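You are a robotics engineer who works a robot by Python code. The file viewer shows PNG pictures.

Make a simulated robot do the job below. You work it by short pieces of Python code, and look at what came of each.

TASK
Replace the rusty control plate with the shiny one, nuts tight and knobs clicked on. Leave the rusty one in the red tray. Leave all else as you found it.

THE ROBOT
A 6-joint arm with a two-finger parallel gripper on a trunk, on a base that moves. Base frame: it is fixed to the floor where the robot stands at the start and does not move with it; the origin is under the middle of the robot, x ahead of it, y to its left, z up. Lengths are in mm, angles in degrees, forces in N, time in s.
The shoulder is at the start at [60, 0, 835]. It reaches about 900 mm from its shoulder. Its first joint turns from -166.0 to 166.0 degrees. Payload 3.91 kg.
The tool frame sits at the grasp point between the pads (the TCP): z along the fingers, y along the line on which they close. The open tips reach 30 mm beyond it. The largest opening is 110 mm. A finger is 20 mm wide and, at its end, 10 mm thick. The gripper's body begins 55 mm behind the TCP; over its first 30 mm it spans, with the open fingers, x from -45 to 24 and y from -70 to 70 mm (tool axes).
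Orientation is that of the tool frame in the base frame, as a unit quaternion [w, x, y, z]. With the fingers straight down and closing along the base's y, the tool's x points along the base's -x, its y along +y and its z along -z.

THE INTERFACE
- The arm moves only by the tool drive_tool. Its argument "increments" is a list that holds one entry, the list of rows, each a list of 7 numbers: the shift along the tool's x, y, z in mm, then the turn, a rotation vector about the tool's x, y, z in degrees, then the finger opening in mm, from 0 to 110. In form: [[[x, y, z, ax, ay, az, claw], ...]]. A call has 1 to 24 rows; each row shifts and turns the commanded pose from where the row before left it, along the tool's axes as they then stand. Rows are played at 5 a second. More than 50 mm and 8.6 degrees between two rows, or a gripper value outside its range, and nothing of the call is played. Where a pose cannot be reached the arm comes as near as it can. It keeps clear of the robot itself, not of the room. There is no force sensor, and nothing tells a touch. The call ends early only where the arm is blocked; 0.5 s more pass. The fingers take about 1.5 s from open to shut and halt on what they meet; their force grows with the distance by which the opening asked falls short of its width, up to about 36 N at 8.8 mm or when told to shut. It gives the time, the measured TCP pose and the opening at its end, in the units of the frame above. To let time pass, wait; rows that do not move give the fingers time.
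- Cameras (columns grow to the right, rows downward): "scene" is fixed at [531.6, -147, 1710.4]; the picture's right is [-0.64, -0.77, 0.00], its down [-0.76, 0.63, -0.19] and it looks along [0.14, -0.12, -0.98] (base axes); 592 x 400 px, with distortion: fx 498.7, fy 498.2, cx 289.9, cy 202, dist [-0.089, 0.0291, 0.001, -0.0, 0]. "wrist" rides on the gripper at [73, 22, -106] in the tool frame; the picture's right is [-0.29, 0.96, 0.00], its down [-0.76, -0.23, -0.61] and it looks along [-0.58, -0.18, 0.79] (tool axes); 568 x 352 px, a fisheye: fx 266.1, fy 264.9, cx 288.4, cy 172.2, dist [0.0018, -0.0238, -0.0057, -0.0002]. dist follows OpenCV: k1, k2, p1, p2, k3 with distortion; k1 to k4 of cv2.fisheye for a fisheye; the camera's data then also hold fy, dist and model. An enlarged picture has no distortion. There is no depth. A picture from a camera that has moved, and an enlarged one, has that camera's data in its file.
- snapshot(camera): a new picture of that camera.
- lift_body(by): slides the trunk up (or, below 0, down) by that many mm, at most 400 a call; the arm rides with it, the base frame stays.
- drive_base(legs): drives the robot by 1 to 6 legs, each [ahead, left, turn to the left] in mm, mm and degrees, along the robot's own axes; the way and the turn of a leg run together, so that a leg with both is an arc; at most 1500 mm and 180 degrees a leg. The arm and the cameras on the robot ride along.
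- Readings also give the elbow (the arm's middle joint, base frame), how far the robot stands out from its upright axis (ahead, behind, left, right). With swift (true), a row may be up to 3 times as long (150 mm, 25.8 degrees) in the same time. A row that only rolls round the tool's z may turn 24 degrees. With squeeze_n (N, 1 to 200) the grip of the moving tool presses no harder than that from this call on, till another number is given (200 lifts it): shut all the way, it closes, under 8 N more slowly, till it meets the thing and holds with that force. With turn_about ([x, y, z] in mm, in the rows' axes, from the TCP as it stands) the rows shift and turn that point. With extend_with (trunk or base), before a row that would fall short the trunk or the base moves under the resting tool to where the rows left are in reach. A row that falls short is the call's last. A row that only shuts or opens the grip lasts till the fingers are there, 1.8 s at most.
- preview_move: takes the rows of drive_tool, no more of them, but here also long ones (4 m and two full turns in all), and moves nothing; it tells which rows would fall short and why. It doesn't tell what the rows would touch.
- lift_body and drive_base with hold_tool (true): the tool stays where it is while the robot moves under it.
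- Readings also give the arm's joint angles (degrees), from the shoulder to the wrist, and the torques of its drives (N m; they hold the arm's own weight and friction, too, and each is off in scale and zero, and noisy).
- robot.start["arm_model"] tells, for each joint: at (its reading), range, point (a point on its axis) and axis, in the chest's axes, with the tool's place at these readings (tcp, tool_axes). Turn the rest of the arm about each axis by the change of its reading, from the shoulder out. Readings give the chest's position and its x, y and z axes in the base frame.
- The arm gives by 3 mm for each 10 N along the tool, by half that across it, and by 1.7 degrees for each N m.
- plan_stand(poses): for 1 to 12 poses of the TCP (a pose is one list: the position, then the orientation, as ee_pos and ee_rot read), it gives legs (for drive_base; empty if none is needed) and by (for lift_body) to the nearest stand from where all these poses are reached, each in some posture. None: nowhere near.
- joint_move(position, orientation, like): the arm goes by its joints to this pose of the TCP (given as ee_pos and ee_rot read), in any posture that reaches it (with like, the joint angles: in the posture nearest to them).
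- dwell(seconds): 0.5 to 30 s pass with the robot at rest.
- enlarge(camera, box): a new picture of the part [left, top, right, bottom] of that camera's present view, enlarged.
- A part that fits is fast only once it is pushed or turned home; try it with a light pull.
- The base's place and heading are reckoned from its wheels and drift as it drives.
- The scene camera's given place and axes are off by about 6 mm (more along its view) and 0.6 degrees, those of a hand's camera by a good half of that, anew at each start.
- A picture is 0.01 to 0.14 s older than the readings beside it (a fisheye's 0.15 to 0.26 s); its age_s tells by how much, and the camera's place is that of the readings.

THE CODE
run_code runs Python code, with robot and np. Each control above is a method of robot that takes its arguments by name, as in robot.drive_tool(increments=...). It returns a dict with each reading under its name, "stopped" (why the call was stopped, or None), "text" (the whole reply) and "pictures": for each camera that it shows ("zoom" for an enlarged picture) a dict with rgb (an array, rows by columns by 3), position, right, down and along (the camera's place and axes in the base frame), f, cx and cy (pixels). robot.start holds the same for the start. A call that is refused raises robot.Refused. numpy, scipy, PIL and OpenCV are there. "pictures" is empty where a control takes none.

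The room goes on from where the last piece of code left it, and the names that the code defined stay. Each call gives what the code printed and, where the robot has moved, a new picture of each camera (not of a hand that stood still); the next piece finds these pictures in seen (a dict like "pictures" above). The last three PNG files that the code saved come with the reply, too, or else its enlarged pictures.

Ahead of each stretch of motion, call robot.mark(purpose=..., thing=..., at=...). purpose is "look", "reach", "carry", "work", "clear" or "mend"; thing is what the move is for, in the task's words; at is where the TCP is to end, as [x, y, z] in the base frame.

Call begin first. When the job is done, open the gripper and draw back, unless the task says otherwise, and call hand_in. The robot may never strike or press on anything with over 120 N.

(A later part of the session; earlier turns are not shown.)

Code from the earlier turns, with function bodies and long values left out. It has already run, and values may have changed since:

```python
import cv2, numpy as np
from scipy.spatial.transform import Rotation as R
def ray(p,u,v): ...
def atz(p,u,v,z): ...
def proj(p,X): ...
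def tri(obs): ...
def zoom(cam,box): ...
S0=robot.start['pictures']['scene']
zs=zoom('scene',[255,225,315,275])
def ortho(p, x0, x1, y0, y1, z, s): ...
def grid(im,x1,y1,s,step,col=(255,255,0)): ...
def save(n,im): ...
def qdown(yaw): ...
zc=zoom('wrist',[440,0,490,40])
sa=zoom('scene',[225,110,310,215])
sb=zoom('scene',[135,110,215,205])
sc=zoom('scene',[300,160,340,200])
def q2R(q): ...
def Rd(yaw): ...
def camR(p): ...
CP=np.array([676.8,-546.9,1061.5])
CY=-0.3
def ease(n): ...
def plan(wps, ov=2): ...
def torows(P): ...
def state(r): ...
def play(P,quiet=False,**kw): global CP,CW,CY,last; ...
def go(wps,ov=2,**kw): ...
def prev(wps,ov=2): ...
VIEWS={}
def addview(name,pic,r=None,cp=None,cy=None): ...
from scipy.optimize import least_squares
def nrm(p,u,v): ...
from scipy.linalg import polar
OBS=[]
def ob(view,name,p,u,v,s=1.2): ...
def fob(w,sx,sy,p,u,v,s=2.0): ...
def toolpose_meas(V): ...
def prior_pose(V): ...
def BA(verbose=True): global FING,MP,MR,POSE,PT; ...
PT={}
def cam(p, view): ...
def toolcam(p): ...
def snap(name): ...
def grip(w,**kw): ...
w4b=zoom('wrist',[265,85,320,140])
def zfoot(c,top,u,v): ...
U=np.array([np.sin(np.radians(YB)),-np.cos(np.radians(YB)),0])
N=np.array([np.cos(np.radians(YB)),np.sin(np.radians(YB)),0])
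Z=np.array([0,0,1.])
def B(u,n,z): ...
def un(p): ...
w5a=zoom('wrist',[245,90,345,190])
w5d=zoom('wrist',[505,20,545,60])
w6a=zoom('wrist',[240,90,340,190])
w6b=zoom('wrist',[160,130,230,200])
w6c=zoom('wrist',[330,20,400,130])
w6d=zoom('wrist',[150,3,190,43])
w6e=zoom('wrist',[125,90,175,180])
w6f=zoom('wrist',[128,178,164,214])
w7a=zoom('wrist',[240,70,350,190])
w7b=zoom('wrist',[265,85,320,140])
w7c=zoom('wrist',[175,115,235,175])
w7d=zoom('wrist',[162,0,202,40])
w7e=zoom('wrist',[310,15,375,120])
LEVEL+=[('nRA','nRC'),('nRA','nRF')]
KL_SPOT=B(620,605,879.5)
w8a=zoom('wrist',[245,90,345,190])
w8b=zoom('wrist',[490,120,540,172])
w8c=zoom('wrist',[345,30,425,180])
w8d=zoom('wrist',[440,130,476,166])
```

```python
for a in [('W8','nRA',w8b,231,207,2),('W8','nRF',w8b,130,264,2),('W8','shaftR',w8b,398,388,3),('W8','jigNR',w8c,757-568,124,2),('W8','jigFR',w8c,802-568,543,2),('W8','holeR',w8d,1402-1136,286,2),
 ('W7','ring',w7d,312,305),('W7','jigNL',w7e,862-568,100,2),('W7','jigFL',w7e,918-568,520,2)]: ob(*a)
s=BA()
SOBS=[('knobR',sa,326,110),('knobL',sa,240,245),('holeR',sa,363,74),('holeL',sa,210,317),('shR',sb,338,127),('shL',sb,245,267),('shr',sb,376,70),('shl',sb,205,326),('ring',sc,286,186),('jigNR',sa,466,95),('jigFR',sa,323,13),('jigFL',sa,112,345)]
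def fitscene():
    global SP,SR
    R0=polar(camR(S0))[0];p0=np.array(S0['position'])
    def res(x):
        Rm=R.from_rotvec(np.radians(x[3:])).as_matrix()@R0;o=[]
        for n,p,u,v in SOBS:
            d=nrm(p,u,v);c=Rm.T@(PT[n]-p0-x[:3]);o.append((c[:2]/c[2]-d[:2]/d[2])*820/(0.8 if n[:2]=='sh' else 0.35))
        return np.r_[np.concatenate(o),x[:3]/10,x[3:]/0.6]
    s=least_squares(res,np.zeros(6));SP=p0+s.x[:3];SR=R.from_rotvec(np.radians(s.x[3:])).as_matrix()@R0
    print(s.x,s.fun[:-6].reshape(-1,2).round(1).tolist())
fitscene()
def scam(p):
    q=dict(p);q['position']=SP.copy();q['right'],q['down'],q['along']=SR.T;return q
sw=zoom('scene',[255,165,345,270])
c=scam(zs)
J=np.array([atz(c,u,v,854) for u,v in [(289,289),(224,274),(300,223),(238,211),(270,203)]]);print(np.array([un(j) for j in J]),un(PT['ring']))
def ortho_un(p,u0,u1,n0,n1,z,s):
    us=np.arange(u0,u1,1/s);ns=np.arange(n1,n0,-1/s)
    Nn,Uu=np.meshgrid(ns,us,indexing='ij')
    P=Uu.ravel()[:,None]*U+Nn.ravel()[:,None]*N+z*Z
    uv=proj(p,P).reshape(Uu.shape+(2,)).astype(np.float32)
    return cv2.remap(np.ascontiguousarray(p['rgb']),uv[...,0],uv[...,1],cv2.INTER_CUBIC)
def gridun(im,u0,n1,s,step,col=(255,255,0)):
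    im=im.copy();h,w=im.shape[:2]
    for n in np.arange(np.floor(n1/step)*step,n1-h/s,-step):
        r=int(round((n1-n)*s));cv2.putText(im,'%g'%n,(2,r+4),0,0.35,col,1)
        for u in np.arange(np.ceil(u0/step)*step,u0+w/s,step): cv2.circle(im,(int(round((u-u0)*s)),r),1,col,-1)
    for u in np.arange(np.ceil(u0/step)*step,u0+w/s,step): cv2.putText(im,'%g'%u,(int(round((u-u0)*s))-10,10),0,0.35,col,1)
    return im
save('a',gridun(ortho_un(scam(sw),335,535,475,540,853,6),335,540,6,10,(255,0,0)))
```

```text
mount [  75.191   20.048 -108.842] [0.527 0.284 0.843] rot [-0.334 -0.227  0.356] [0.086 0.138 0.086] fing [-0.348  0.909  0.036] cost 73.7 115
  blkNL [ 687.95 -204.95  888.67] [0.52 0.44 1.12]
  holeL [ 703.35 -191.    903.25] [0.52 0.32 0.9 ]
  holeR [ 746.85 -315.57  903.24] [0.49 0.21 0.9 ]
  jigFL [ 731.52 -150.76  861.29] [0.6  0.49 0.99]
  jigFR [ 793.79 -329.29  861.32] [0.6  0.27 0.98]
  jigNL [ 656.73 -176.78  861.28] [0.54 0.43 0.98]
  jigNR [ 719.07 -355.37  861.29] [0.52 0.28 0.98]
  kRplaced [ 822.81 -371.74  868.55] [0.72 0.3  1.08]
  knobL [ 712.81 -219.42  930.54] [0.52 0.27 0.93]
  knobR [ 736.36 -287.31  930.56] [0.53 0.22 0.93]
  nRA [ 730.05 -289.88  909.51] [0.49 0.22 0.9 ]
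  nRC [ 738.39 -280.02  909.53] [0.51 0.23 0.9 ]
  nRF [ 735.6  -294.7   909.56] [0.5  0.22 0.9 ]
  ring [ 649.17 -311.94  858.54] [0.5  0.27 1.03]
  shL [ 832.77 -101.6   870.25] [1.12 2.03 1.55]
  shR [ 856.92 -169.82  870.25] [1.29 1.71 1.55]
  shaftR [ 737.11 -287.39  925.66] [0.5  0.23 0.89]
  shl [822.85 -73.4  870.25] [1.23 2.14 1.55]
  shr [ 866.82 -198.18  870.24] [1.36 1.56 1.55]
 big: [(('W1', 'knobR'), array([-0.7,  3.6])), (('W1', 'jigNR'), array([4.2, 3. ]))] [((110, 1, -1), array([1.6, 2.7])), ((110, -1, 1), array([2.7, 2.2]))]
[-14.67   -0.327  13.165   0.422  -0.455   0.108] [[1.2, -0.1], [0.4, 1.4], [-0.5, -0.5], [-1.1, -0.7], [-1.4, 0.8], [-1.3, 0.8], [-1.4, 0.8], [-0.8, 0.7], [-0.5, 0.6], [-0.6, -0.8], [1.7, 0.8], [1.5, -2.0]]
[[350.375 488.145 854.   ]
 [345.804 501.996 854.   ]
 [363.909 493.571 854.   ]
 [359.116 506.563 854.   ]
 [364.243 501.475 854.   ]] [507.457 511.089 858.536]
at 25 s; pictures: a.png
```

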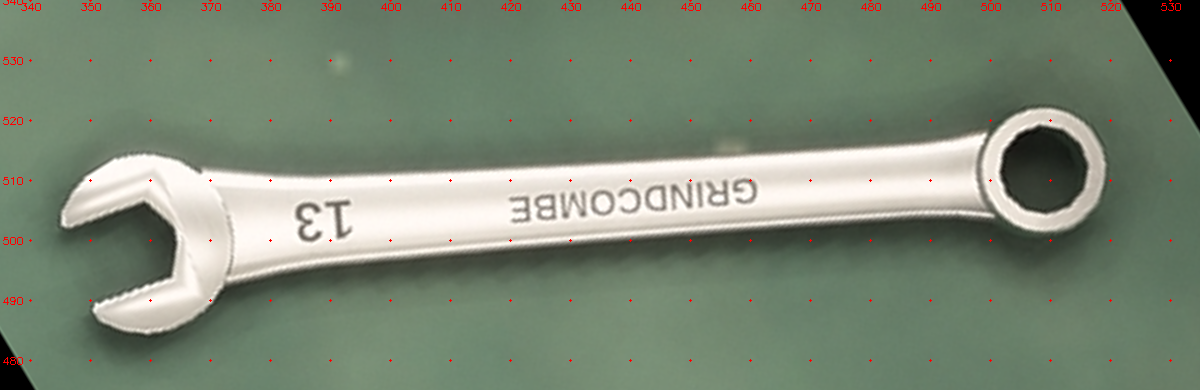

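```python
KL_PLACED=POSE['W8'][0].copy()
robot.mark(purpose='clear',thing='left knob',at=(CP+[0,0,40]).tolist())
grip(32,quiet=True)
WY=-66.87
WG=B(427,506.1,905)
wp=[(np.r_[CP[:2],945],None,None,5),(B(520,515,945),-25,30,9,2),(WG,WY,28,9,6)]
P=plan(wp);print(np.array([np.r_[un(p[:3]),p[3:]] for p in P]).round(1))
prev(wp)
```

```text
[[620.  605.  886.   19.4  32. ]
 [620.  605.  902.3  19.4  32. ]
 [620.  605.  922.2  19.4  32. ]
 [616.8 602.1 938.5  18.   31.9]
 [607.8 594.1 945.   14.   31.8]
 [594.5 582.1 945.    8.1  31.5]
 [575.5 567.4 943.7  -0.4  31.1]
 [550.2 551.3 940.1 -11.7  30.6]
 [521.8 535.7 934.8 -24.4  30. ]
 [493.6 522.2 928.4 -37.   29.4]
 [468.8 512.7 921.6 -48.1  28.9]
 [450.7 508.4 915.2 -56.2  28.5]
 [438.3 507.2 909.9 -61.8  28.2]
 [430.  506.4 906.3 -65.5  28.1]
 [427.  506.1 905.  -66.9  28. ]]
every row is in reach
at 26 s; pictures: scene, wrist
```

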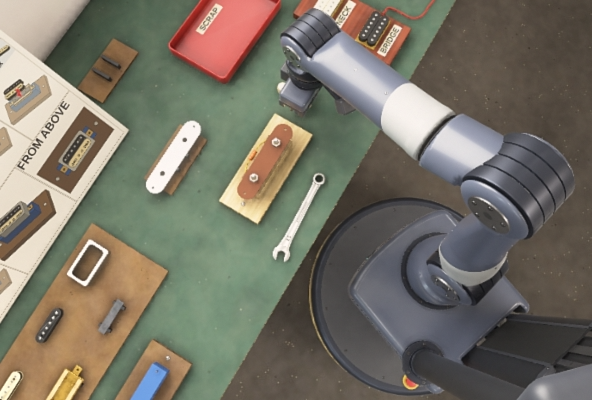

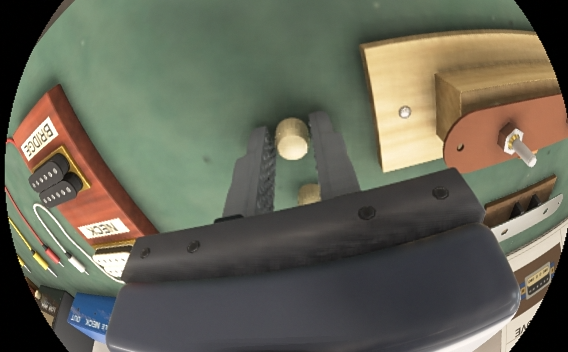

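```python
def trap(n,a=3):
    v=np.minimum(np.minimum(np.arange(1,n+1),np.arange(n,0,-1))/(a+0.0),1.0);return np.cumsum(v)/v.sum()
def path(wps,yaw=None,w=None,ov=2):
    # wps: (pos,n[,overlap]); yaw,w: (target,start_row,n_rows)
    P=plan([(q[0],None,None)+tuple(q[1:]) for q in wps],ov)
    for col,sp in ((3,yaw),(4,w)):
        if sp is None: continue
        t,s,n=sp
        if s+n>len(P): P=np.vstack([P,np.tile(P[-1],(s+n-len(P),1))])
        P[:,col]+=(t-P[0,col])*np.r_[np.zeros(s),trap(n),np.ones(len(P)-s-n)]
    return P
def show(P): print(np.array([np.r_[un(p[:3]),p[3:]] for p in P]).round(1))
P=path([(np.r_[CP[:2],945],5),(B(500,508,945),9,2),(WG,9,6)],yaw=(WY,2,13),w=(28,4,8))
robot.mark(purpose='reach',thing='wrench',at=WG.tolist())
play(P)
W9=snap('W9')
w9a=zoom('wrist',[245,0,335,90]);w9b=zoom('wrist',[240,70,350,190]);w9c=zoom('wrist',[430,90,560,200])
```

```text
t 28.9 cmd [ 618.09 -237.56  905.  ] -66.87 | err [ 1.4  0.3 -0.8] [-0.51  0.06 -0.13] w 28.7 stop None
   q [-35.6, 3.2, 0.0, 97.2, -0.3, 79.9, 102.3] tau [0.49, -6.51, 0.39, -7.8, -0.06, 0.04, 0.0]
at 29 s; pictures: scene, wrist, 092_zoom.png, 093_zoom.png, 094_zoom.png
```

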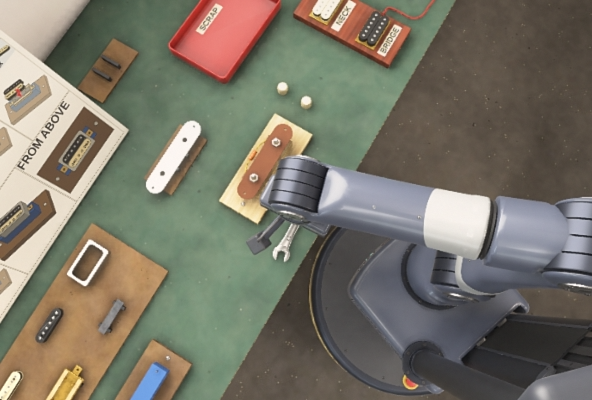

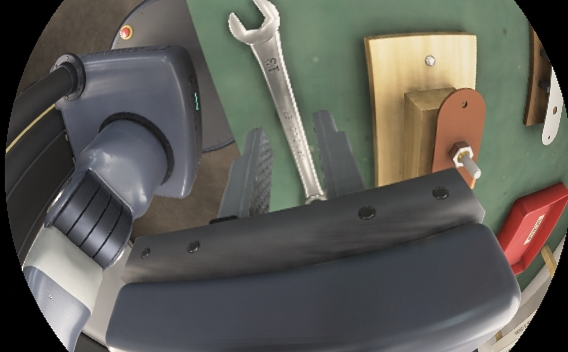

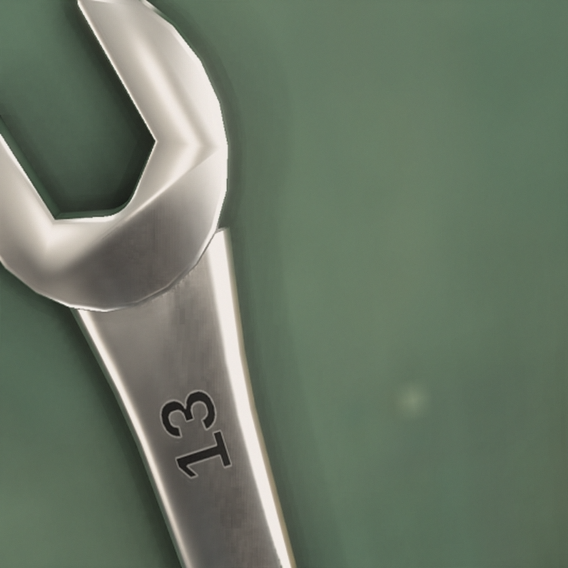

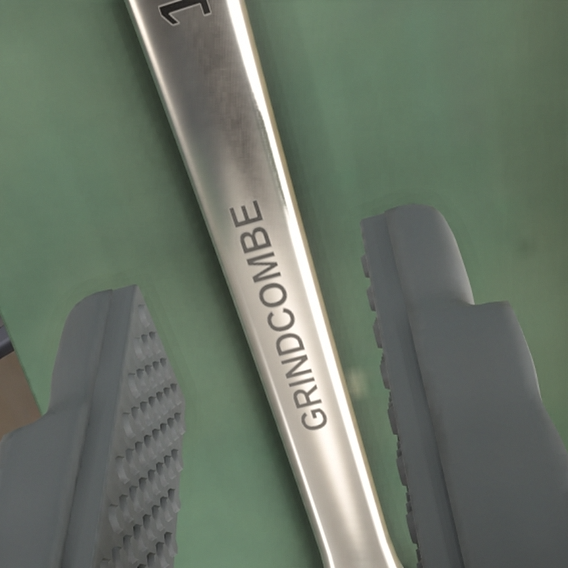

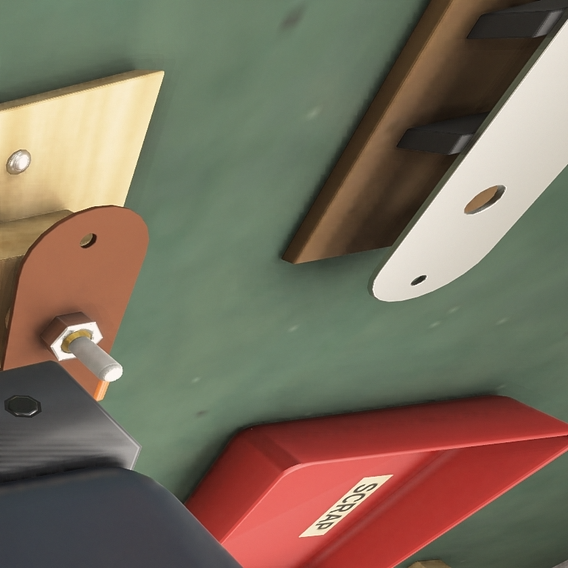

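```python
w9d=zoom('wrist',[220,0,290,50]);w9e=zoom('wrist',[445,138,488,181]);w9f=zoom('wrist',[445,25,490,115]);w9g=zoom('wrist',[350,20,420,100])
save('a',np.vstack([np.hstack([w9d['rgb'],w9e['rgb']]),np.hstack([w9f['rgb'],w9g['rgb']])]))
```

```text
at 29 s; pictures: a.png
```

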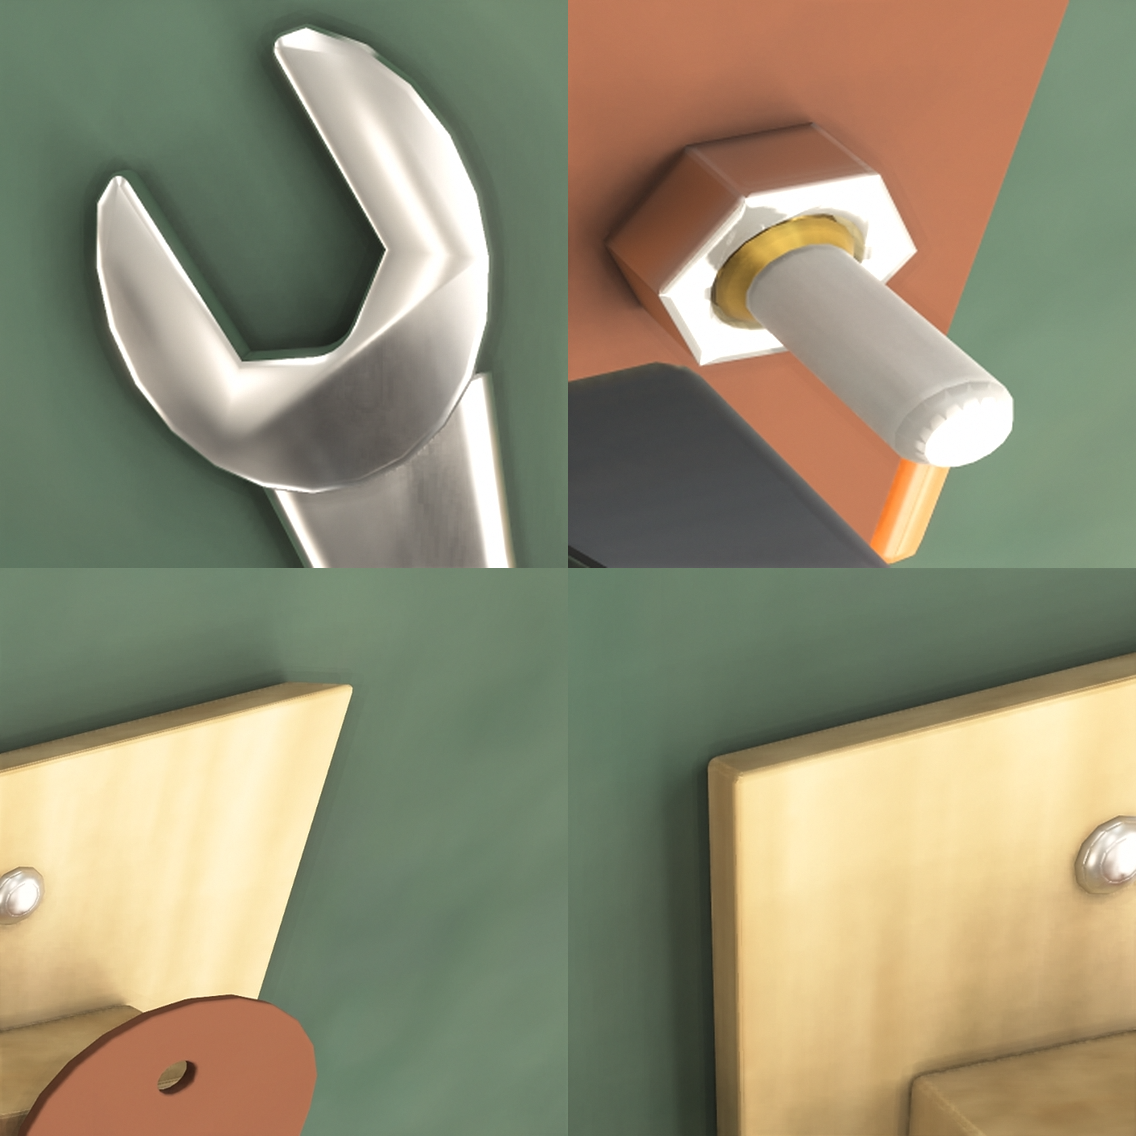

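```python
for a in [('W9','nLA',w9e,92,292,2),('W9','nLB',w9e,179,196,2),('W9','nLC',w9e,311,174,2),('W9','nLF',w9e,134,364,2),('W9','shaftL',w9e,400,430,3),
 ('W7','nLA',w7b,244,191,2),('W7','nLB',w7b,331,210,2),('W7','nLC',w7b,354,288,2),('W7','nLF',w7b,185,253,2),
 ('W9','holeL',w9f,177,1077-568),('W9','jigFL',w9f,354,684-568,2),('W9','jigNL',w9g,735-568,772-568,3),('W9','shR',w9c,485,199),('W9','shr',w9c,419,280)]: ob(*a)
LEVEL+=[('nLA','nRA'),('nLB','nRA'),('nLC','nRA'),('nLF','nRA'),('shaftL','shaftR')]
fob(28,1,-1,w9b,136,284);fob(28,1,1,w9b,362,220)
s=BA();fitscene()
pp,Rm=POSE['W9'];print(pp)
c=cam(w9d,'W9');cs=scam(zs)
for a,b in [((386,249),(238,211)),((241,362),(300,223))]:
    print(un(tri([(c,*a),(cs,*b)])[0]),[ (z,un(atz(c,*a,z))) for z in (853,855)])
im=ortho_un(cam(W9,'W9'),335,535,475,540,853,6);
for p in (w9b,w9a,w9d):
    o=ortho_un(cam(p,'W9'),335,535,475,540,853,6);m=(o.min(2)>10);m=cv2.erode(m.astype(np.uint8),np.ones((5,5)))>0;im[m]=o[m]
save('a',gridun(im,335,540,6,10,(255,0,0)))
```

```text
mount [  75.13    19.959 -109.356] [0.365 0.251 0.623] rot [-0.377 -0.115  0.335] [0.075 0.103 0.085] fing [-0.328  0.99   0.041] cost 84.3 137
  blkNL [ 687.76 -204.88  888.7 ] [0.32 0.4  0.93]
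  holeL [ 703.17 -191.05  903.55] [0.31 0.25 0.67]
  holeR [ 746.59 -315.62  903.55] [0.33 0.19 0.66]
  jigFL [ 731.15 -151.02  861.69] [0.37 0.36 0.74]
  jigFR [ 793.39 -329.32  861.68] [0.44 0.25 0.73]
  jigNL [ 656.45 -176.72  861.63] [0.34 0.32 0.74]
  jigNR [ 718.76 -355.41  861.66] [0.38 0.27 0.73]
  kRplaced [ 822.5  -371.74  868.8 ] [0.6  0.3  0.85]
  knobL [ 712.72 -219.44  930.68] [0.32 0.24 0.71]
  knobR [ 736.27 -287.39  930.7 ] [0.36 0.2  0.71]
  nLA [ 706.05 -221.79  909.81] [0.33 0.25 0.67]
  nLB [ 707.44 -214.44  909.83] [0.33 0.25 0.67]
  nLC [ 714.48 -212.1   909.85] [0.34 0.25 0.67]
  nLF [ 711.79 -226.8   909.82] [0.33 0.25 0.66]
  nRA [ 729.8  -289.93  909.83] [0.32 0.2  0.66]
  nRC [ 738.15 -280.08  909.85] [0.34 0.21 0.67]
  nRF [ 735.35 -294.75  909.89] [0.33 0.21 0.66]
  ring [ 648.83 -312.04  858.94] [0.34 0.25 0.78]
  shL [ 830.88 -105.36  872.42] [0.61 0.8  0.84]
  shR [ 854.43 -173.16  872.43] [0.56 0.52 0.83]
  shaftL [ 713.01 -219.2   926.02] [0.45 0.34 0.67]
  shaftR [ 736.86 -287.43  926.02] [0.33 0.22 0.66]
  shl [820.96 -77.21 872.42] [0.77 0.93 0.85]
  shr [ 864.09 -201.34  872.44] [0.59 0.51 0.83]
 big: [(('W1', 'knobR'), array([-0.4,  3.9])), (('W1', 'jigNR'), array([4.4, 3.1])), (('W6', 'kRplaced'), array([0.6, 2.5]))] [((110, 1, -1), array([1.7, 2.6])), ((110, -1, 1), array([2.5, 2.2]))]
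[-10.246   7.266   7.795  -0.109  -0.256  -0.14 ] [[1.5, -1.1], [0.5, 1.6], [-0.7, -1.2], [-1.6, 0.5], [0.6, -0.1], [0.5, -0.2], [0.8, -0.1], [0.8, -0.1], [0.2, 1.1], [-1.0, -1.1], [-0.0, 0.5], [-0.2, -0.1]]
[ 618.613 -237.041  905.204]
[359.414 507.304 852.131] [(853, array([358.734, 507.422, 853.   ])), (855, array([358.621, 507.597, 855.   ]))]
[364.018 494.254 852.407] [(853, array([363.235, 494.322, 853.   ])), (855, array([363.066, 494.66 , 855.   ]))]
at 29 s; pictures: a.png
```

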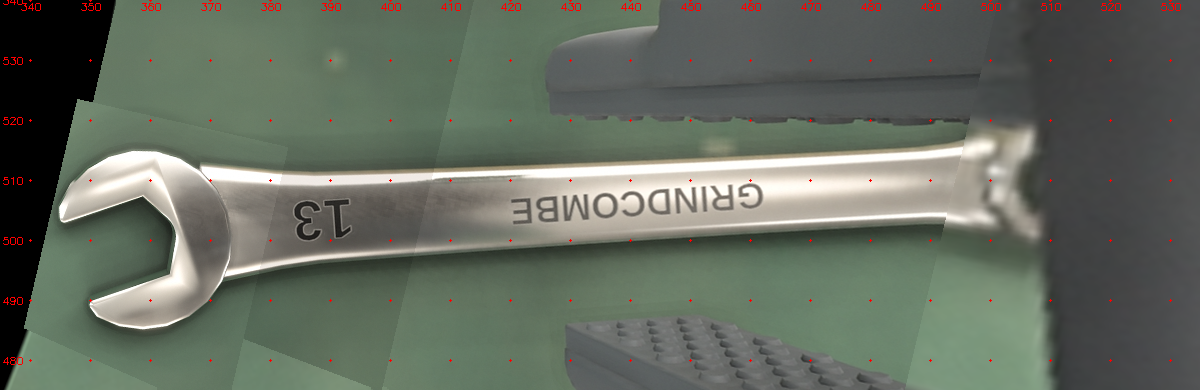

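```python
WG=B(427,505.7,879.4)
robot.mark(purpose='reach',thing='wrench',at=WG.tolist())
go([(WG,None,20,6)])
grip(0)
W10=snap('W10');VIEWS['W10']['loaded']=True
wa1=zoom('wrist',[200,0,290,60]);wa2=zoom('wrist',[240,70,350,190]);wa3=zoom('wrist',[470,140,530,200])
```

```text
t 30.4 cmd [ 617.71 -237.7   879.4 ] -66.87 | err [-0.2 -0.5  2. ] [ 0.1  -0.06 -0.13] w 20.7 stop None
   q [-35.1, 4.1, 0.0, 100.8, 0.1, 75.1, 101.7] tau [-0.23, -6.97, 0.36, -7.09, -0.11, 0.12, 0.11]
t 31.2 cmd [ 617.71 -237.7   879.4 ] -66.87 | err [-0.3 -0.   2.3] [ 0.    0.   -0.13] w 12.9 stop None
   q [-35.2, 4.1, 0.0, 100.6, 0.1, 75.2, 101.8] tau [0.22, -6.02, 0.36, -7.26, -0.04, -0.01, 0.02]
at 31 s; pictures: scene, wrist, 103_zoom.png, 104_zoom.png, 105_zoom.png
```

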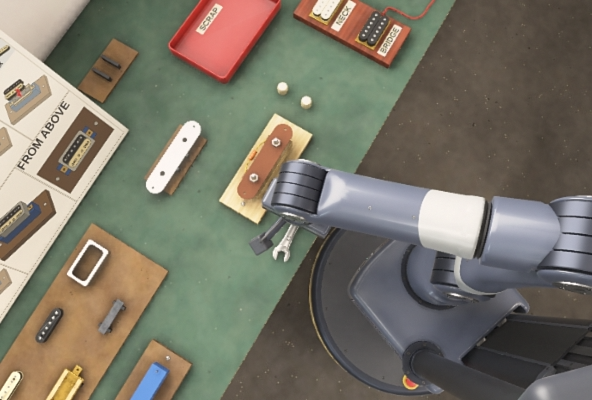

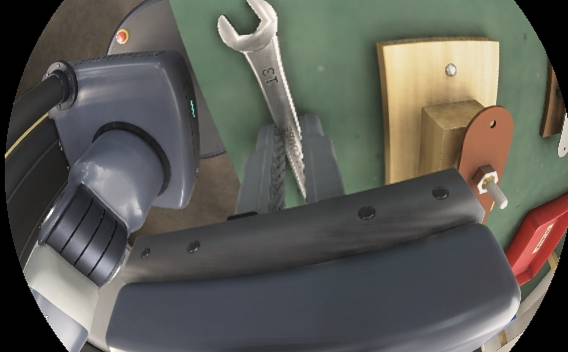

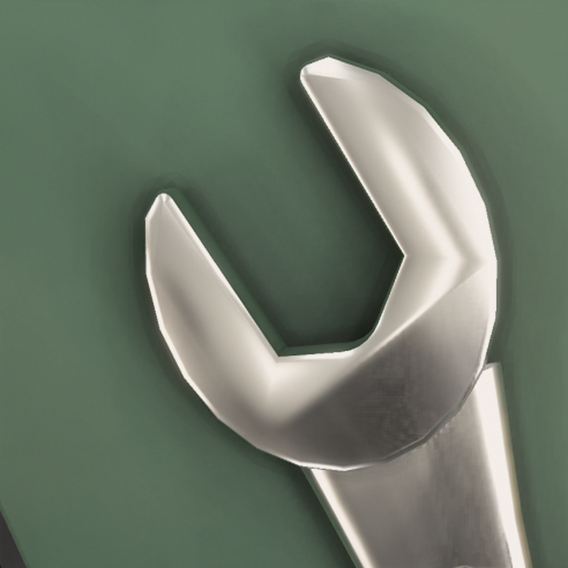

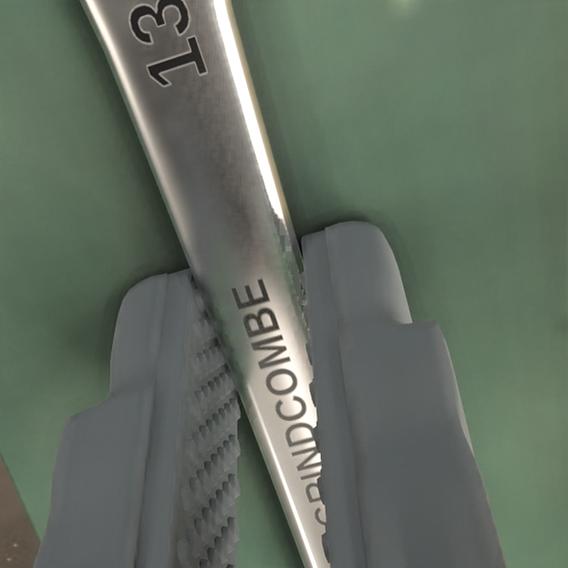

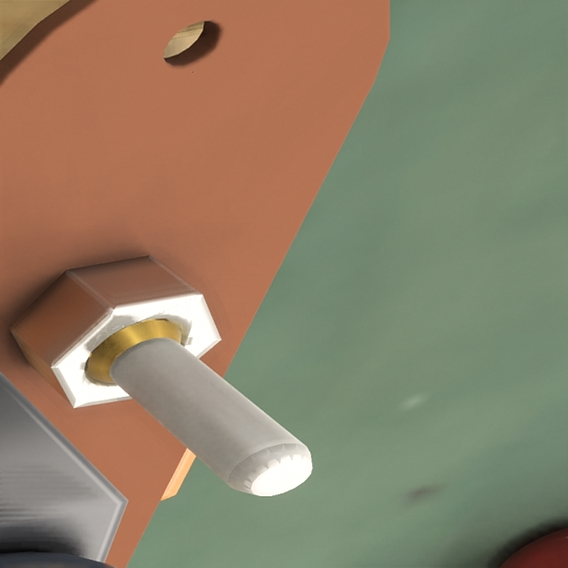

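```python
wa4=zoom('wrist',[360,20,510,100])
save('a',wa4['rgb'])
for a in [('W10','nLA',wa3,51,366,2),('W10','nLB',wa3,113,308,2),('W10','nLC',wa3,202,293,2),('W10','nLF',wa3,74,408,2),('W10','shaftL',wa3,281,474,3),('W10','holeL',wa3,193,43,2)]: ob(*a)
s=BA(False);print(POSE['W10'][0],POSE['W5'][0],POSE['W8'][0],PT['holeL'],PT['jigFL'],MP)
tc=toolcam(wa1)
for z in (24,25,26):
    J=np.array([atz(tc,u,v,z) for u,v in [(405,255),(277,357),(302,78),(167,197),(364,343)]]);print(J[:,:2].tolist(),np.linalg.norm(J[0]-J[1]))
```

```text
[ 617.389 -238.052  880.71 ] [ 823.111 -371.539  880.201] [ 774.837 -386.999  880.331] [ 703.339 -190.965  903.343] [ 731.317 -150.956  861.505] [  74.965   19.925 -109.146]
[[68.58853165778503, 5.676906053183494], [64.96175570459926, -7.4618715067711925], [81.71466372401453, 2.2383146516584738], [77.9595137554962, -11.225346610342552], [63.719402307297415, 0.05360455066386294]] 13.630149653785
[[68.54064091478159, 5.5698921178030325], [64.88662580874059, -7.66756514415313], [81.7653577081531, 2.105474936576748], [77.98200442481546, -11.459306089049203], [63.63494162990548, -0.09564358146747054]] 13.732519840047265
[[68.49275017177816, 5.462878182422571], [64.81149591288192, -7.873258781535068], [81.81605169229167, 1.9726352214950218], [78.00449509413473, -11.693265567755855], [63.55048095251353, -0.24489171359880402]] 13.83489002630953
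at 31 s; pictures: a.png
```

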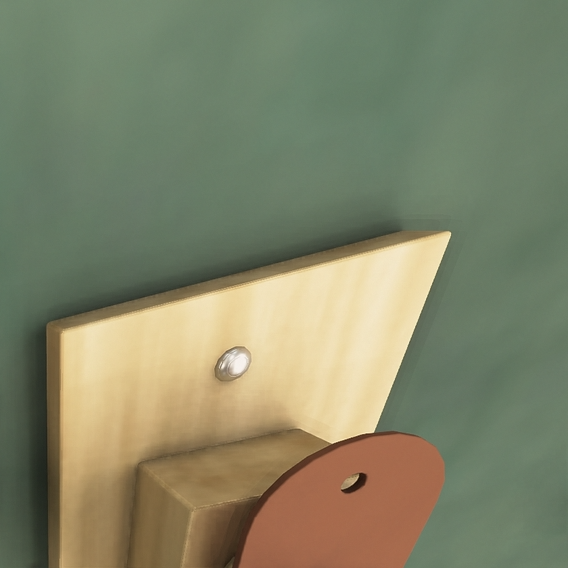

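```python
WRENCH_HOME=(CP.copy(),CY)
JAW=np.array([71.5,-2.35,0]);JAWA=15.4
NL=np.r_[(PT['nLC']+PT['nLF'])[:2]/2,0];NR=np.r_[(PT['nRC']+PT['nRF'])[:2]/2,0];print(NL,NR,np.linalg.norm(NL-NR))
def wpose(nut,yaw,z,back=0):
    a=np.radians(yaw+180+JAWA)
    p=nut-Rd(yaw).apply(JAW)-back*np.array([np.cos(a),np.sin(a),0]);p[2]=z;return p
tg=wpose(NL,3.5,936.5,20)
P=path([(np.r_[CP[:2],975],6),(np.r_[tg[:2],975],10,2),(tg,6,2)],yaw=(3.5,3,11));show(P)
robot.mark(purpose='carry',thing='wrench to the left nut',at=tg.tolist())
play(P)
W11=snap('W11')
wb1=zoom('wrist',[190,0,290,60]);save('a',wb1['rgb'])
```

```text
[ 713.288 -219.419    0.   ] [ 736.877 -287.381    0.   ] 71.93908315285078
[[427.  505.7 886.1 -66.9   0. ]
 [427.  505.7 903.7 -66.9   0. ]
 [427.  505.7 927.2 -66.9   0. ]
 [427.  505.7 950.7 -64.3   0. ]
 [427.8 510.6 968.3 -59.1   0. ]
 [430.1 524.2 975.  -51.2   0. ]
 [433.6 544.9 975.  -43.4   0. ]
 [437.9 570.5 975.  -35.6   0. ]
 [442.6 598.6 975.  -27.8   0. ]
 [447.3 626.7 975.  -20.    0. ]
 [451.6 652.3 975.  -12.1   0. ]
 [455.  672.9 975.   -4.3   0. ]
 [457.3 686.6 972.3   0.9   0. ]
 [458.1 691.5 965.2   3.5   0. ]
 [458.1 691.5 955.8   3.5   0. ]
 [458.1 691.5 946.3   3.5   0. ]
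 [458.1 691.5 939.2   3.5   0. ]
 [458.1 691.5 936.5   3.5   0. ]]
t 35.0 cmd [ 803.43 -206.23  936.5 ] 3.5 | err [ 2.3 -0.7 -1.2] [ 0.11  0.12 -0.18] w 12.9 stop None
   q [-25.7, 29.7, 0.0, 59.2, 0.2, 91.1, 22.0] tau [0.25, -15.29, 0.5, -8.07, -0.1, 0.04, 0.02]
at 35 s; pictures: scene, wrist, a.png
```

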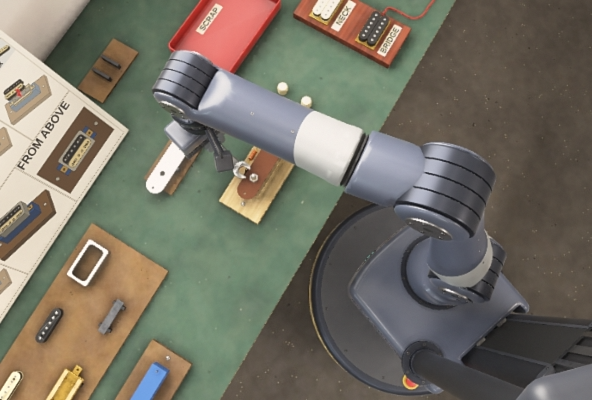

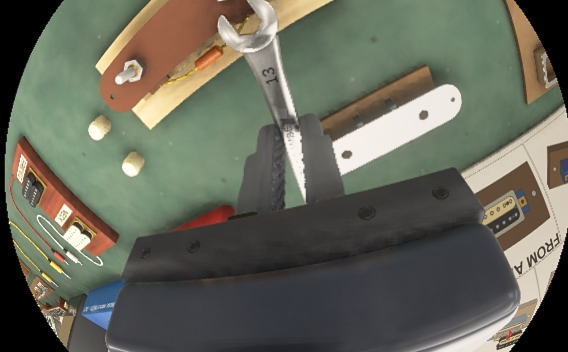

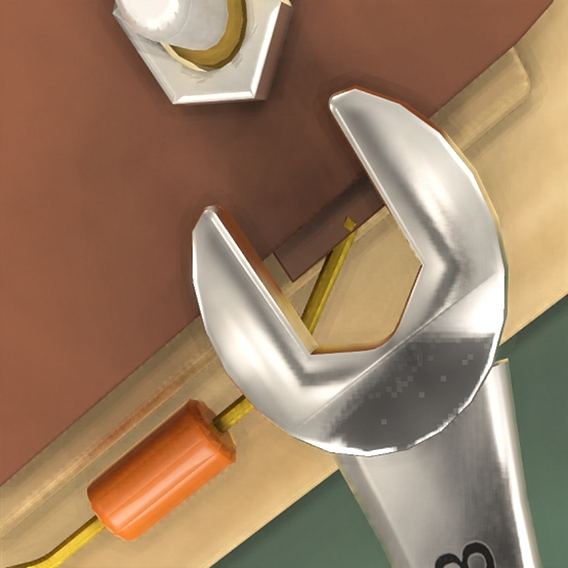

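```python
wb2=zoom('wrist',[100,50,155,110]);wb3=zoom('wrist',[325,135,365,175]);wb4=zoom('wrist',[405,85,465,135]);wb5=zoom('wrist',[80,105,160,185])
save('a',np.vstack([np.hstack([wb2['rgb'],wb3['rgb']]),np.hstack([wb4['rgb'],wb5['rgb']])]))
```

```text
at 35 s; pictures: a.png
```

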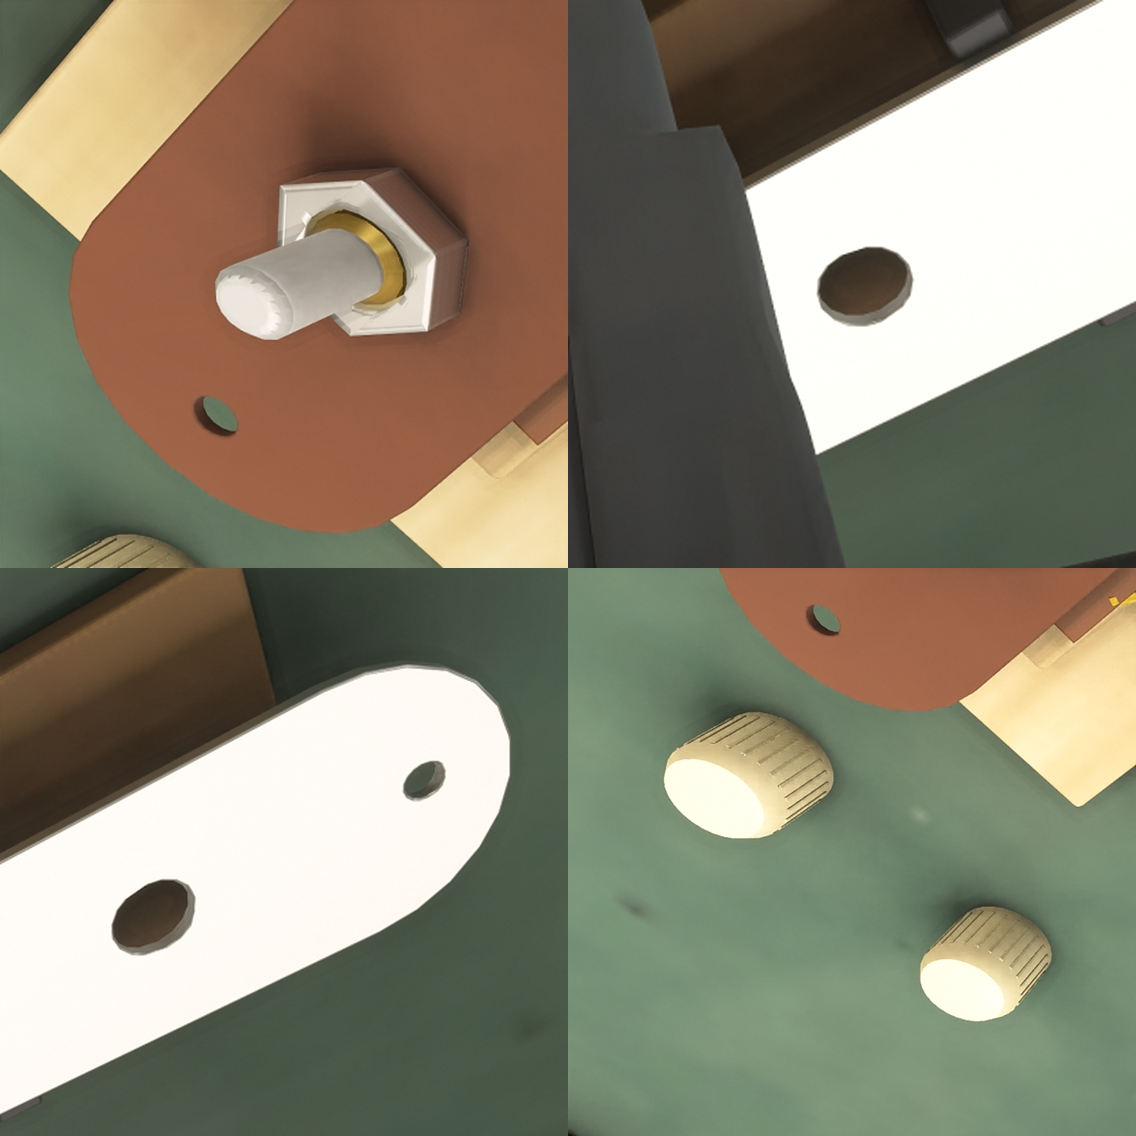

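```python
for a in [('W11','nRC',wb2,430,331,2),('W11','nRA',wb2,362,181,2),('W11','nRF',wb2,280,184,2),('W11','shaftR',wb2,242,303,3),('W11','holeR',wb2,216,416),('W11','nLC',wb1,265,98,2),('W11','nLB',wb1,293,8,3),
 ('W11','shR',wb3,865-568,286),('W11','shL',wb4,153,917-568),('W11','shl',wb4,424,780-568),('W11','kRplaced',wb5,963-568,990-568),('W11','kLplaced',wb5,714-568,798-568),('W8','kLplaced',w8a,266,339),('W11','jigFR',wb5,1079-568,808-568,2)]: ob(*a)
LEVEL+=[('kLplaced','kRplaced')]
s=BA(False);pp,Rm=POSE['W11'];print(pp,CP,PT['holeL'],PT['nLC'],MP,PT['kLplaced'],PT['kRplaced'],s.cost)
zt=(Rm.T@(PT['nLC']-pp))[2];print('nut top tool z',zt)
tc=toolcam(wb1)
Vn=np.array([atz(tc,u,v,zt) for u,v in [(174,104),(265,98),(293,8),(115,13)]]);print(Vn)
cn=(Vn[2]+Vn[3])/2;print('nut centre',cn,'axis',np.degrees(np.arctan2(*(cn-Vn[0])[1::-1])),np.linalg.norm(Vn[2]-Vn[3]))
J=np.array([atz(tc,u,v,25) for u,v in [(422,265),(310,354),(330,105),(216,210)]]);print(J)
ax=np.array([np.cos(np.radians(-15.4)),np.sin(np.radians(-15.4)),0]);px=np.array([-ax[1],ax[0],0])
d=cn-(J[0]+J[1])/2;print('along',d@ax,'across',d@px)
```

```text
[ 804.405 -206.483  940.487] [ 803.433 -206.23   936.5  ] [ 703.367 -190.788  903.216] [ 715.316 -212.204  909.198] [  74.971   19.927 -109.263] [ 773.598 -387.428  868.274] [ 822.7   -371.739  868.258] 542.6003715285772
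nut top tool z 31.468037911453198
[[ 86.659 -12.468  31.468]
 [ 84.584  -4.308  31.468]
 [ 89.555   0.794  31.468]
 [ 93.905 -14.396  31.468]]
nut centre [91.73  -6.801 31.468] axis 48.17707911282208 15.801215220173843
[[ 68.592   5.457  25.   ]
 [ 65.012  -7.581  25.   ]
 [ 82.017   2.032  25.   ]
 [ 78.132 -10.991  25.   ]]
along 25.55700417472201 across 1.0869311815599942
at 35 s; pictures: none, as the robot has not moved
```

```python
OBS[:]=[o for o in OBS if not(o[0]=='W11' and o[1][:2] in('nR','nL'))]
for a in [('W11','nRC',wb2,437,256,2),('W11','nRA',wb2,280,184,2),('W11','nLC',wb1,293,8,3),('W11','nLF',wb1,115,13,3)]: ob(*a)
s=BA(False);pp,Rm=POSE['W11'];print(pp,CP,PT['holeL'],PT['nLC'],MP,PT['kLplaced'],PT['kRplaced'],s.cost)
zt=(Rm.T@(PT['nLC']-pp))[2];print('nut top tool z',zt)
tc=toolcam(wb1)
Vn=np.array([atz(tc,u,v,zt) for u,v in [(265,98),(174,104),(293,8),(115,13)]]);print(Vn)
cn=(Vn[2]+Vn[3])/2;print('nut centre',cn,'axis',np.degrees(np.arctan2(*(cn-Vn[0])[1::-1])),np.linalg.norm(Vn[2]-Vn[3]))
J=np.array([atz(tc,u,v,25) for u,v in [(422,265),(310,354),(330,105),(216,210)]]);print(J)
d=cn-(J[0]+J[1])/2;print('along',d@ax,'across',d@px, 'tips',(cn-(J[2]+J[3])/2)@px)
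```

```text
[ 804.613 -207.172  939.463] [ 803.433 -206.23   936.5  ] [ 703.332 -190.81   902.913] [ 714.869 -211.923  909.195] [  74.938   19.931 -109.04 ] [ 773.986 -387.394  867.892] [ 822.968 -371.71   867.891] 114.4811045648031
nut top tool z 30.345484870687894
[[ 84.4    -4.188  30.345]
 [ 86.448 -12.273  30.345]
 [ 89.328   0.862  30.345]
 [ 93.624 -14.191  30.345]]
nut centre [91.476 -6.664 30.345] axis -19.289263394778864 15.654005457642006
[[ 68.52    5.39   25.   ]
 [ 64.932  -7.626  25.   ]
 [ 81.921   1.958  25.   ]
 [ 78.029 -11.043  25.   ]]
along 25.3346864720532 across 1.225488271906029 tips 1.008707666168744
at 35 s; pictures: none, as the robot has not moved
```

```python
s=BA(True)
f=s.fun
for i,o in enumerate(OBS):
    if o[0]=='W11': print(o[1],f[2*i:2*i+2].round(1))
for v in POSE: 
    p0,R0=prior_pose(VIEWS[v]);print(v,(POSE[v][0]-p0).round(2),(R.from_matrix(POSE[v][1])*R0.inv()).as_rotvec(degrees=True).round(2),(POSE[v][0]-VIEWS[v]['cp']).round(2),(POSE[v][0]-VIEWS[v]['ee']).round(2),(POSE[v][0]-toolpose_meas(VIEWS[v])[0]).round(2))
for p in (W11,wb1,wb2): print(p['position'],p['along'],p['f'],p['cx'],p['cy'])
```

```text
mount [  74.938   19.931 -109.04 ] [0.322 0.234 0.577] rot [-0.346 -0.1    0.292] [0.071 0.095 0.079] fing [-0.341  0.941  0.037] cost 114.5 173
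  blkNL [ 687.9  -204.66  888.  ] [0.28 0.38 0.88]
  holeL [ 703.33 -190.81  902.91] [0.26 0.22 0.62]
  holeR [ 746.84 -315.49  902.92] [0.3  0.18 0.61]
  jigFL [ 731.3  -150.75  861.  ] [0.32 0.32 0.67]
  jigFR [ 793.74 -329.25  861.  ] [0.39 0.24 0.67]
  jigNL [ 656.51 -176.56  860.95] [0.3  0.3  0.67]
  jigNR [ 719.01 -355.4   860.98] [0.35 0.26 0.67]
  kLplaced [ 773.99 -387.39  867.89] [0.41 0.29 0.68]
  kRplaced [ 822.97 -371.71  867.89] [0.47 0.27 0.68]
  knobL [ 712.84 -219.29  930.17] [0.28 0.23 0.66]
  knobR [ 736.48 -287.25  930.19] [0.32 0.2  0.67]
  nLA [ 706.27 -221.67  909.23] [0.28 0.23 0.62]
  nLB [ 707.65 -214.29  909.25] [0.28 0.23 0.62]
  nLC [ 714.87 -211.92  909.2 ] [0.28 0.23 0.62]
  nLF [ 712.03 -226.7   909.26] [0.27 0.22 0.62]
  nRA [ 729.96 -289.83  909.25] [0.28 0.19 0.61]
  nRC [ 738.41 -279.97  909.25] [0.29 0.2  0.62]
  nRF [ 735.56 -294.64  909.32] [0.29 0.2  0.62]
  ring [ 648.97 -312.    858.37] [0.31 0.25 0.73]
  shL [ 830.9  -105.05  871.55] [0.45 0.54 0.76]
  shR [ 854.72 -172.41  871.54] [0.45 0.38 0.75]
  shaftL [ 713.3  -219.03  925.54] [0.41 0.31 0.62]
  shaftR [ 736.97 -287.37  925.53] [0.29 0.21 0.61]
  shl [820.99 -77.01 871.56] [0.47 0.63 0.77]
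  shr [ 864.55 -200.77  871.55] [0.51 0.44 0.75]
 big: [(('W1', 'knobR'), array([-0.4,  4.2])), (('W1', 'jigNR'), array([4.2, 3.2])), (('W5', 'kRplaced'), array([-0.5, -2.5]))] [((110, 1, -1), array([1.5, 2.5])), ((110, -1, 1), array([2.8, 2.4]))]
shaftR [1.5 1.2]
holeR [-0.5 -0.3]
shR [-0.4  0.4]
shL [0.2 0. ]
shl [ 0.2 -0.1]
kRplaced [-0.3  1. ]
kLplaced [-0.   0.4]
jigFR [ 0.  -0.7]
nRC [-0.2 -0.3]
nRA [0.4 0.5]
nLC [-1.8 -2. ]
nLF [0.7 0. ]
W1 [ 0.42 -0.29 -0.03] [-0.08  0.06 -0.11] [ 0.42 -0.44  0.04] [ 0.42 -0.14  0.04] [ 0.4  -0.36 -0.42]
W10 [-0.11 -0.2  -0.6 ] [ 0.    0.03 -0.01] [-0.38 -0.24  1.15] [-0.07 -0.24 -1.15] [-0.22 -0.07  1.06]
W11 [ 0.14 -0.72  3.52] [-0.08 -0.02  0.05] [ 1.18 -0.94  2.96] [-1.09 -0.27  4.16] [ 1.07 -1.46  3.07]
W2 [ 0.03  0.62 -0.16] [ 0.04 -0.04 -0.03] [-0.23  0.66  0.22] [-0.13  0.86 -0.18] [ 1.19 -0.2  -1.13]
W3 [-0.27 -0.33  2.84] [-0.03  0.04 -0.02] [-0.42 -0.32  3.21] [ 0.08 -0.52  2.41] [-0.91  0.21  3.1 ]
W4 [ 0.51 -0.17 -1.43] [ 0.   -0.02  0.01] [ 0.66 -0.46 -1.28] [ 0.46  0.23 -1.98] [ 0.26 -0.58 -0.18]
W5 [-0.11  0.26 -0.15] [ 0.03  0.1  -0.05] [ 1.2  -0.43  1.58] [-0.18  0.36 -0.42] [ 0.12 -0.04  0.66]
W6 [-0.19  0.23  0.12] [ 0.03 -0.05  0.03] [0.5  0.31 0.52] [-0.77  0.5  -0.28] [-0.27 -0.84  0.25]
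W7 [ 0.33  0.21 -0.6 ] [ 0.06 -0.03 -0.02] [ 0.72  0.19 -0.23] [ 0.06  0.58 -1.23] [ 0.1  -0.83  0.28]
W8 [-0.69 -0.08 -0.13] [ 0.01 -0.01  0.02] [0.11 0.44 0.68] [-0.61  0.15 -0.12] [-0.93 -0.74 -0.15]
W9 [-0.1   0.44  0.56] [ 0.01 -0.03  0.2 ] [0.53 0.8  0.28] [-0.89  0.53  1.08] [ 0.56 -0.79 -0.29]
[ 729.5 -188.2 1042.5] [ 0.59  -0.141 -0.795] 266.1 288.4 172.2
[ 729.5 -188.2 1042.5] [ 0.59  -0.141 -0.795] 1205.2 559.3 1046.9
[ 729.5 -188.2 1042.5] [ 0.59  -0.141 -0.795] 1397.6 1351.3 907.5
at 35 s; pictures: none, as the robot has not moved
```

```python
last=robot.dwell(seconds=0.5);state(last)
W12=snap('W12');print(W12['position'],W12['age_s'],W11['age_s'])
wc1=zoom('wrist',[190,0,290,60]);wc2=zoom('wrist',[100,50,155,110])
save('a',np.vstack([np.hstack([wb1['rgb'],wc1['rgb']]),np.hstack([wb2['rgb'],wc2['rgb']])]))
```

```text
t 35.5 cmd [ 803.43 -206.23  936.5 ] 3.5 | err [ 2.4 -0.7 -1.3] [ 0.11  0.12 -0.18] w 12.9 stop None
   q [-25.7, 29.7, 0.0, 59.2, 0.2, 91.1, 22.0] tau [0.19, -15.84, 0.46, -8.53, -0.09, 0.13, 0.04]
[ 729.6 -188.2 1042.4] 0.241 0.234
at 36 s; pictures: scene, wrist, a.png
```

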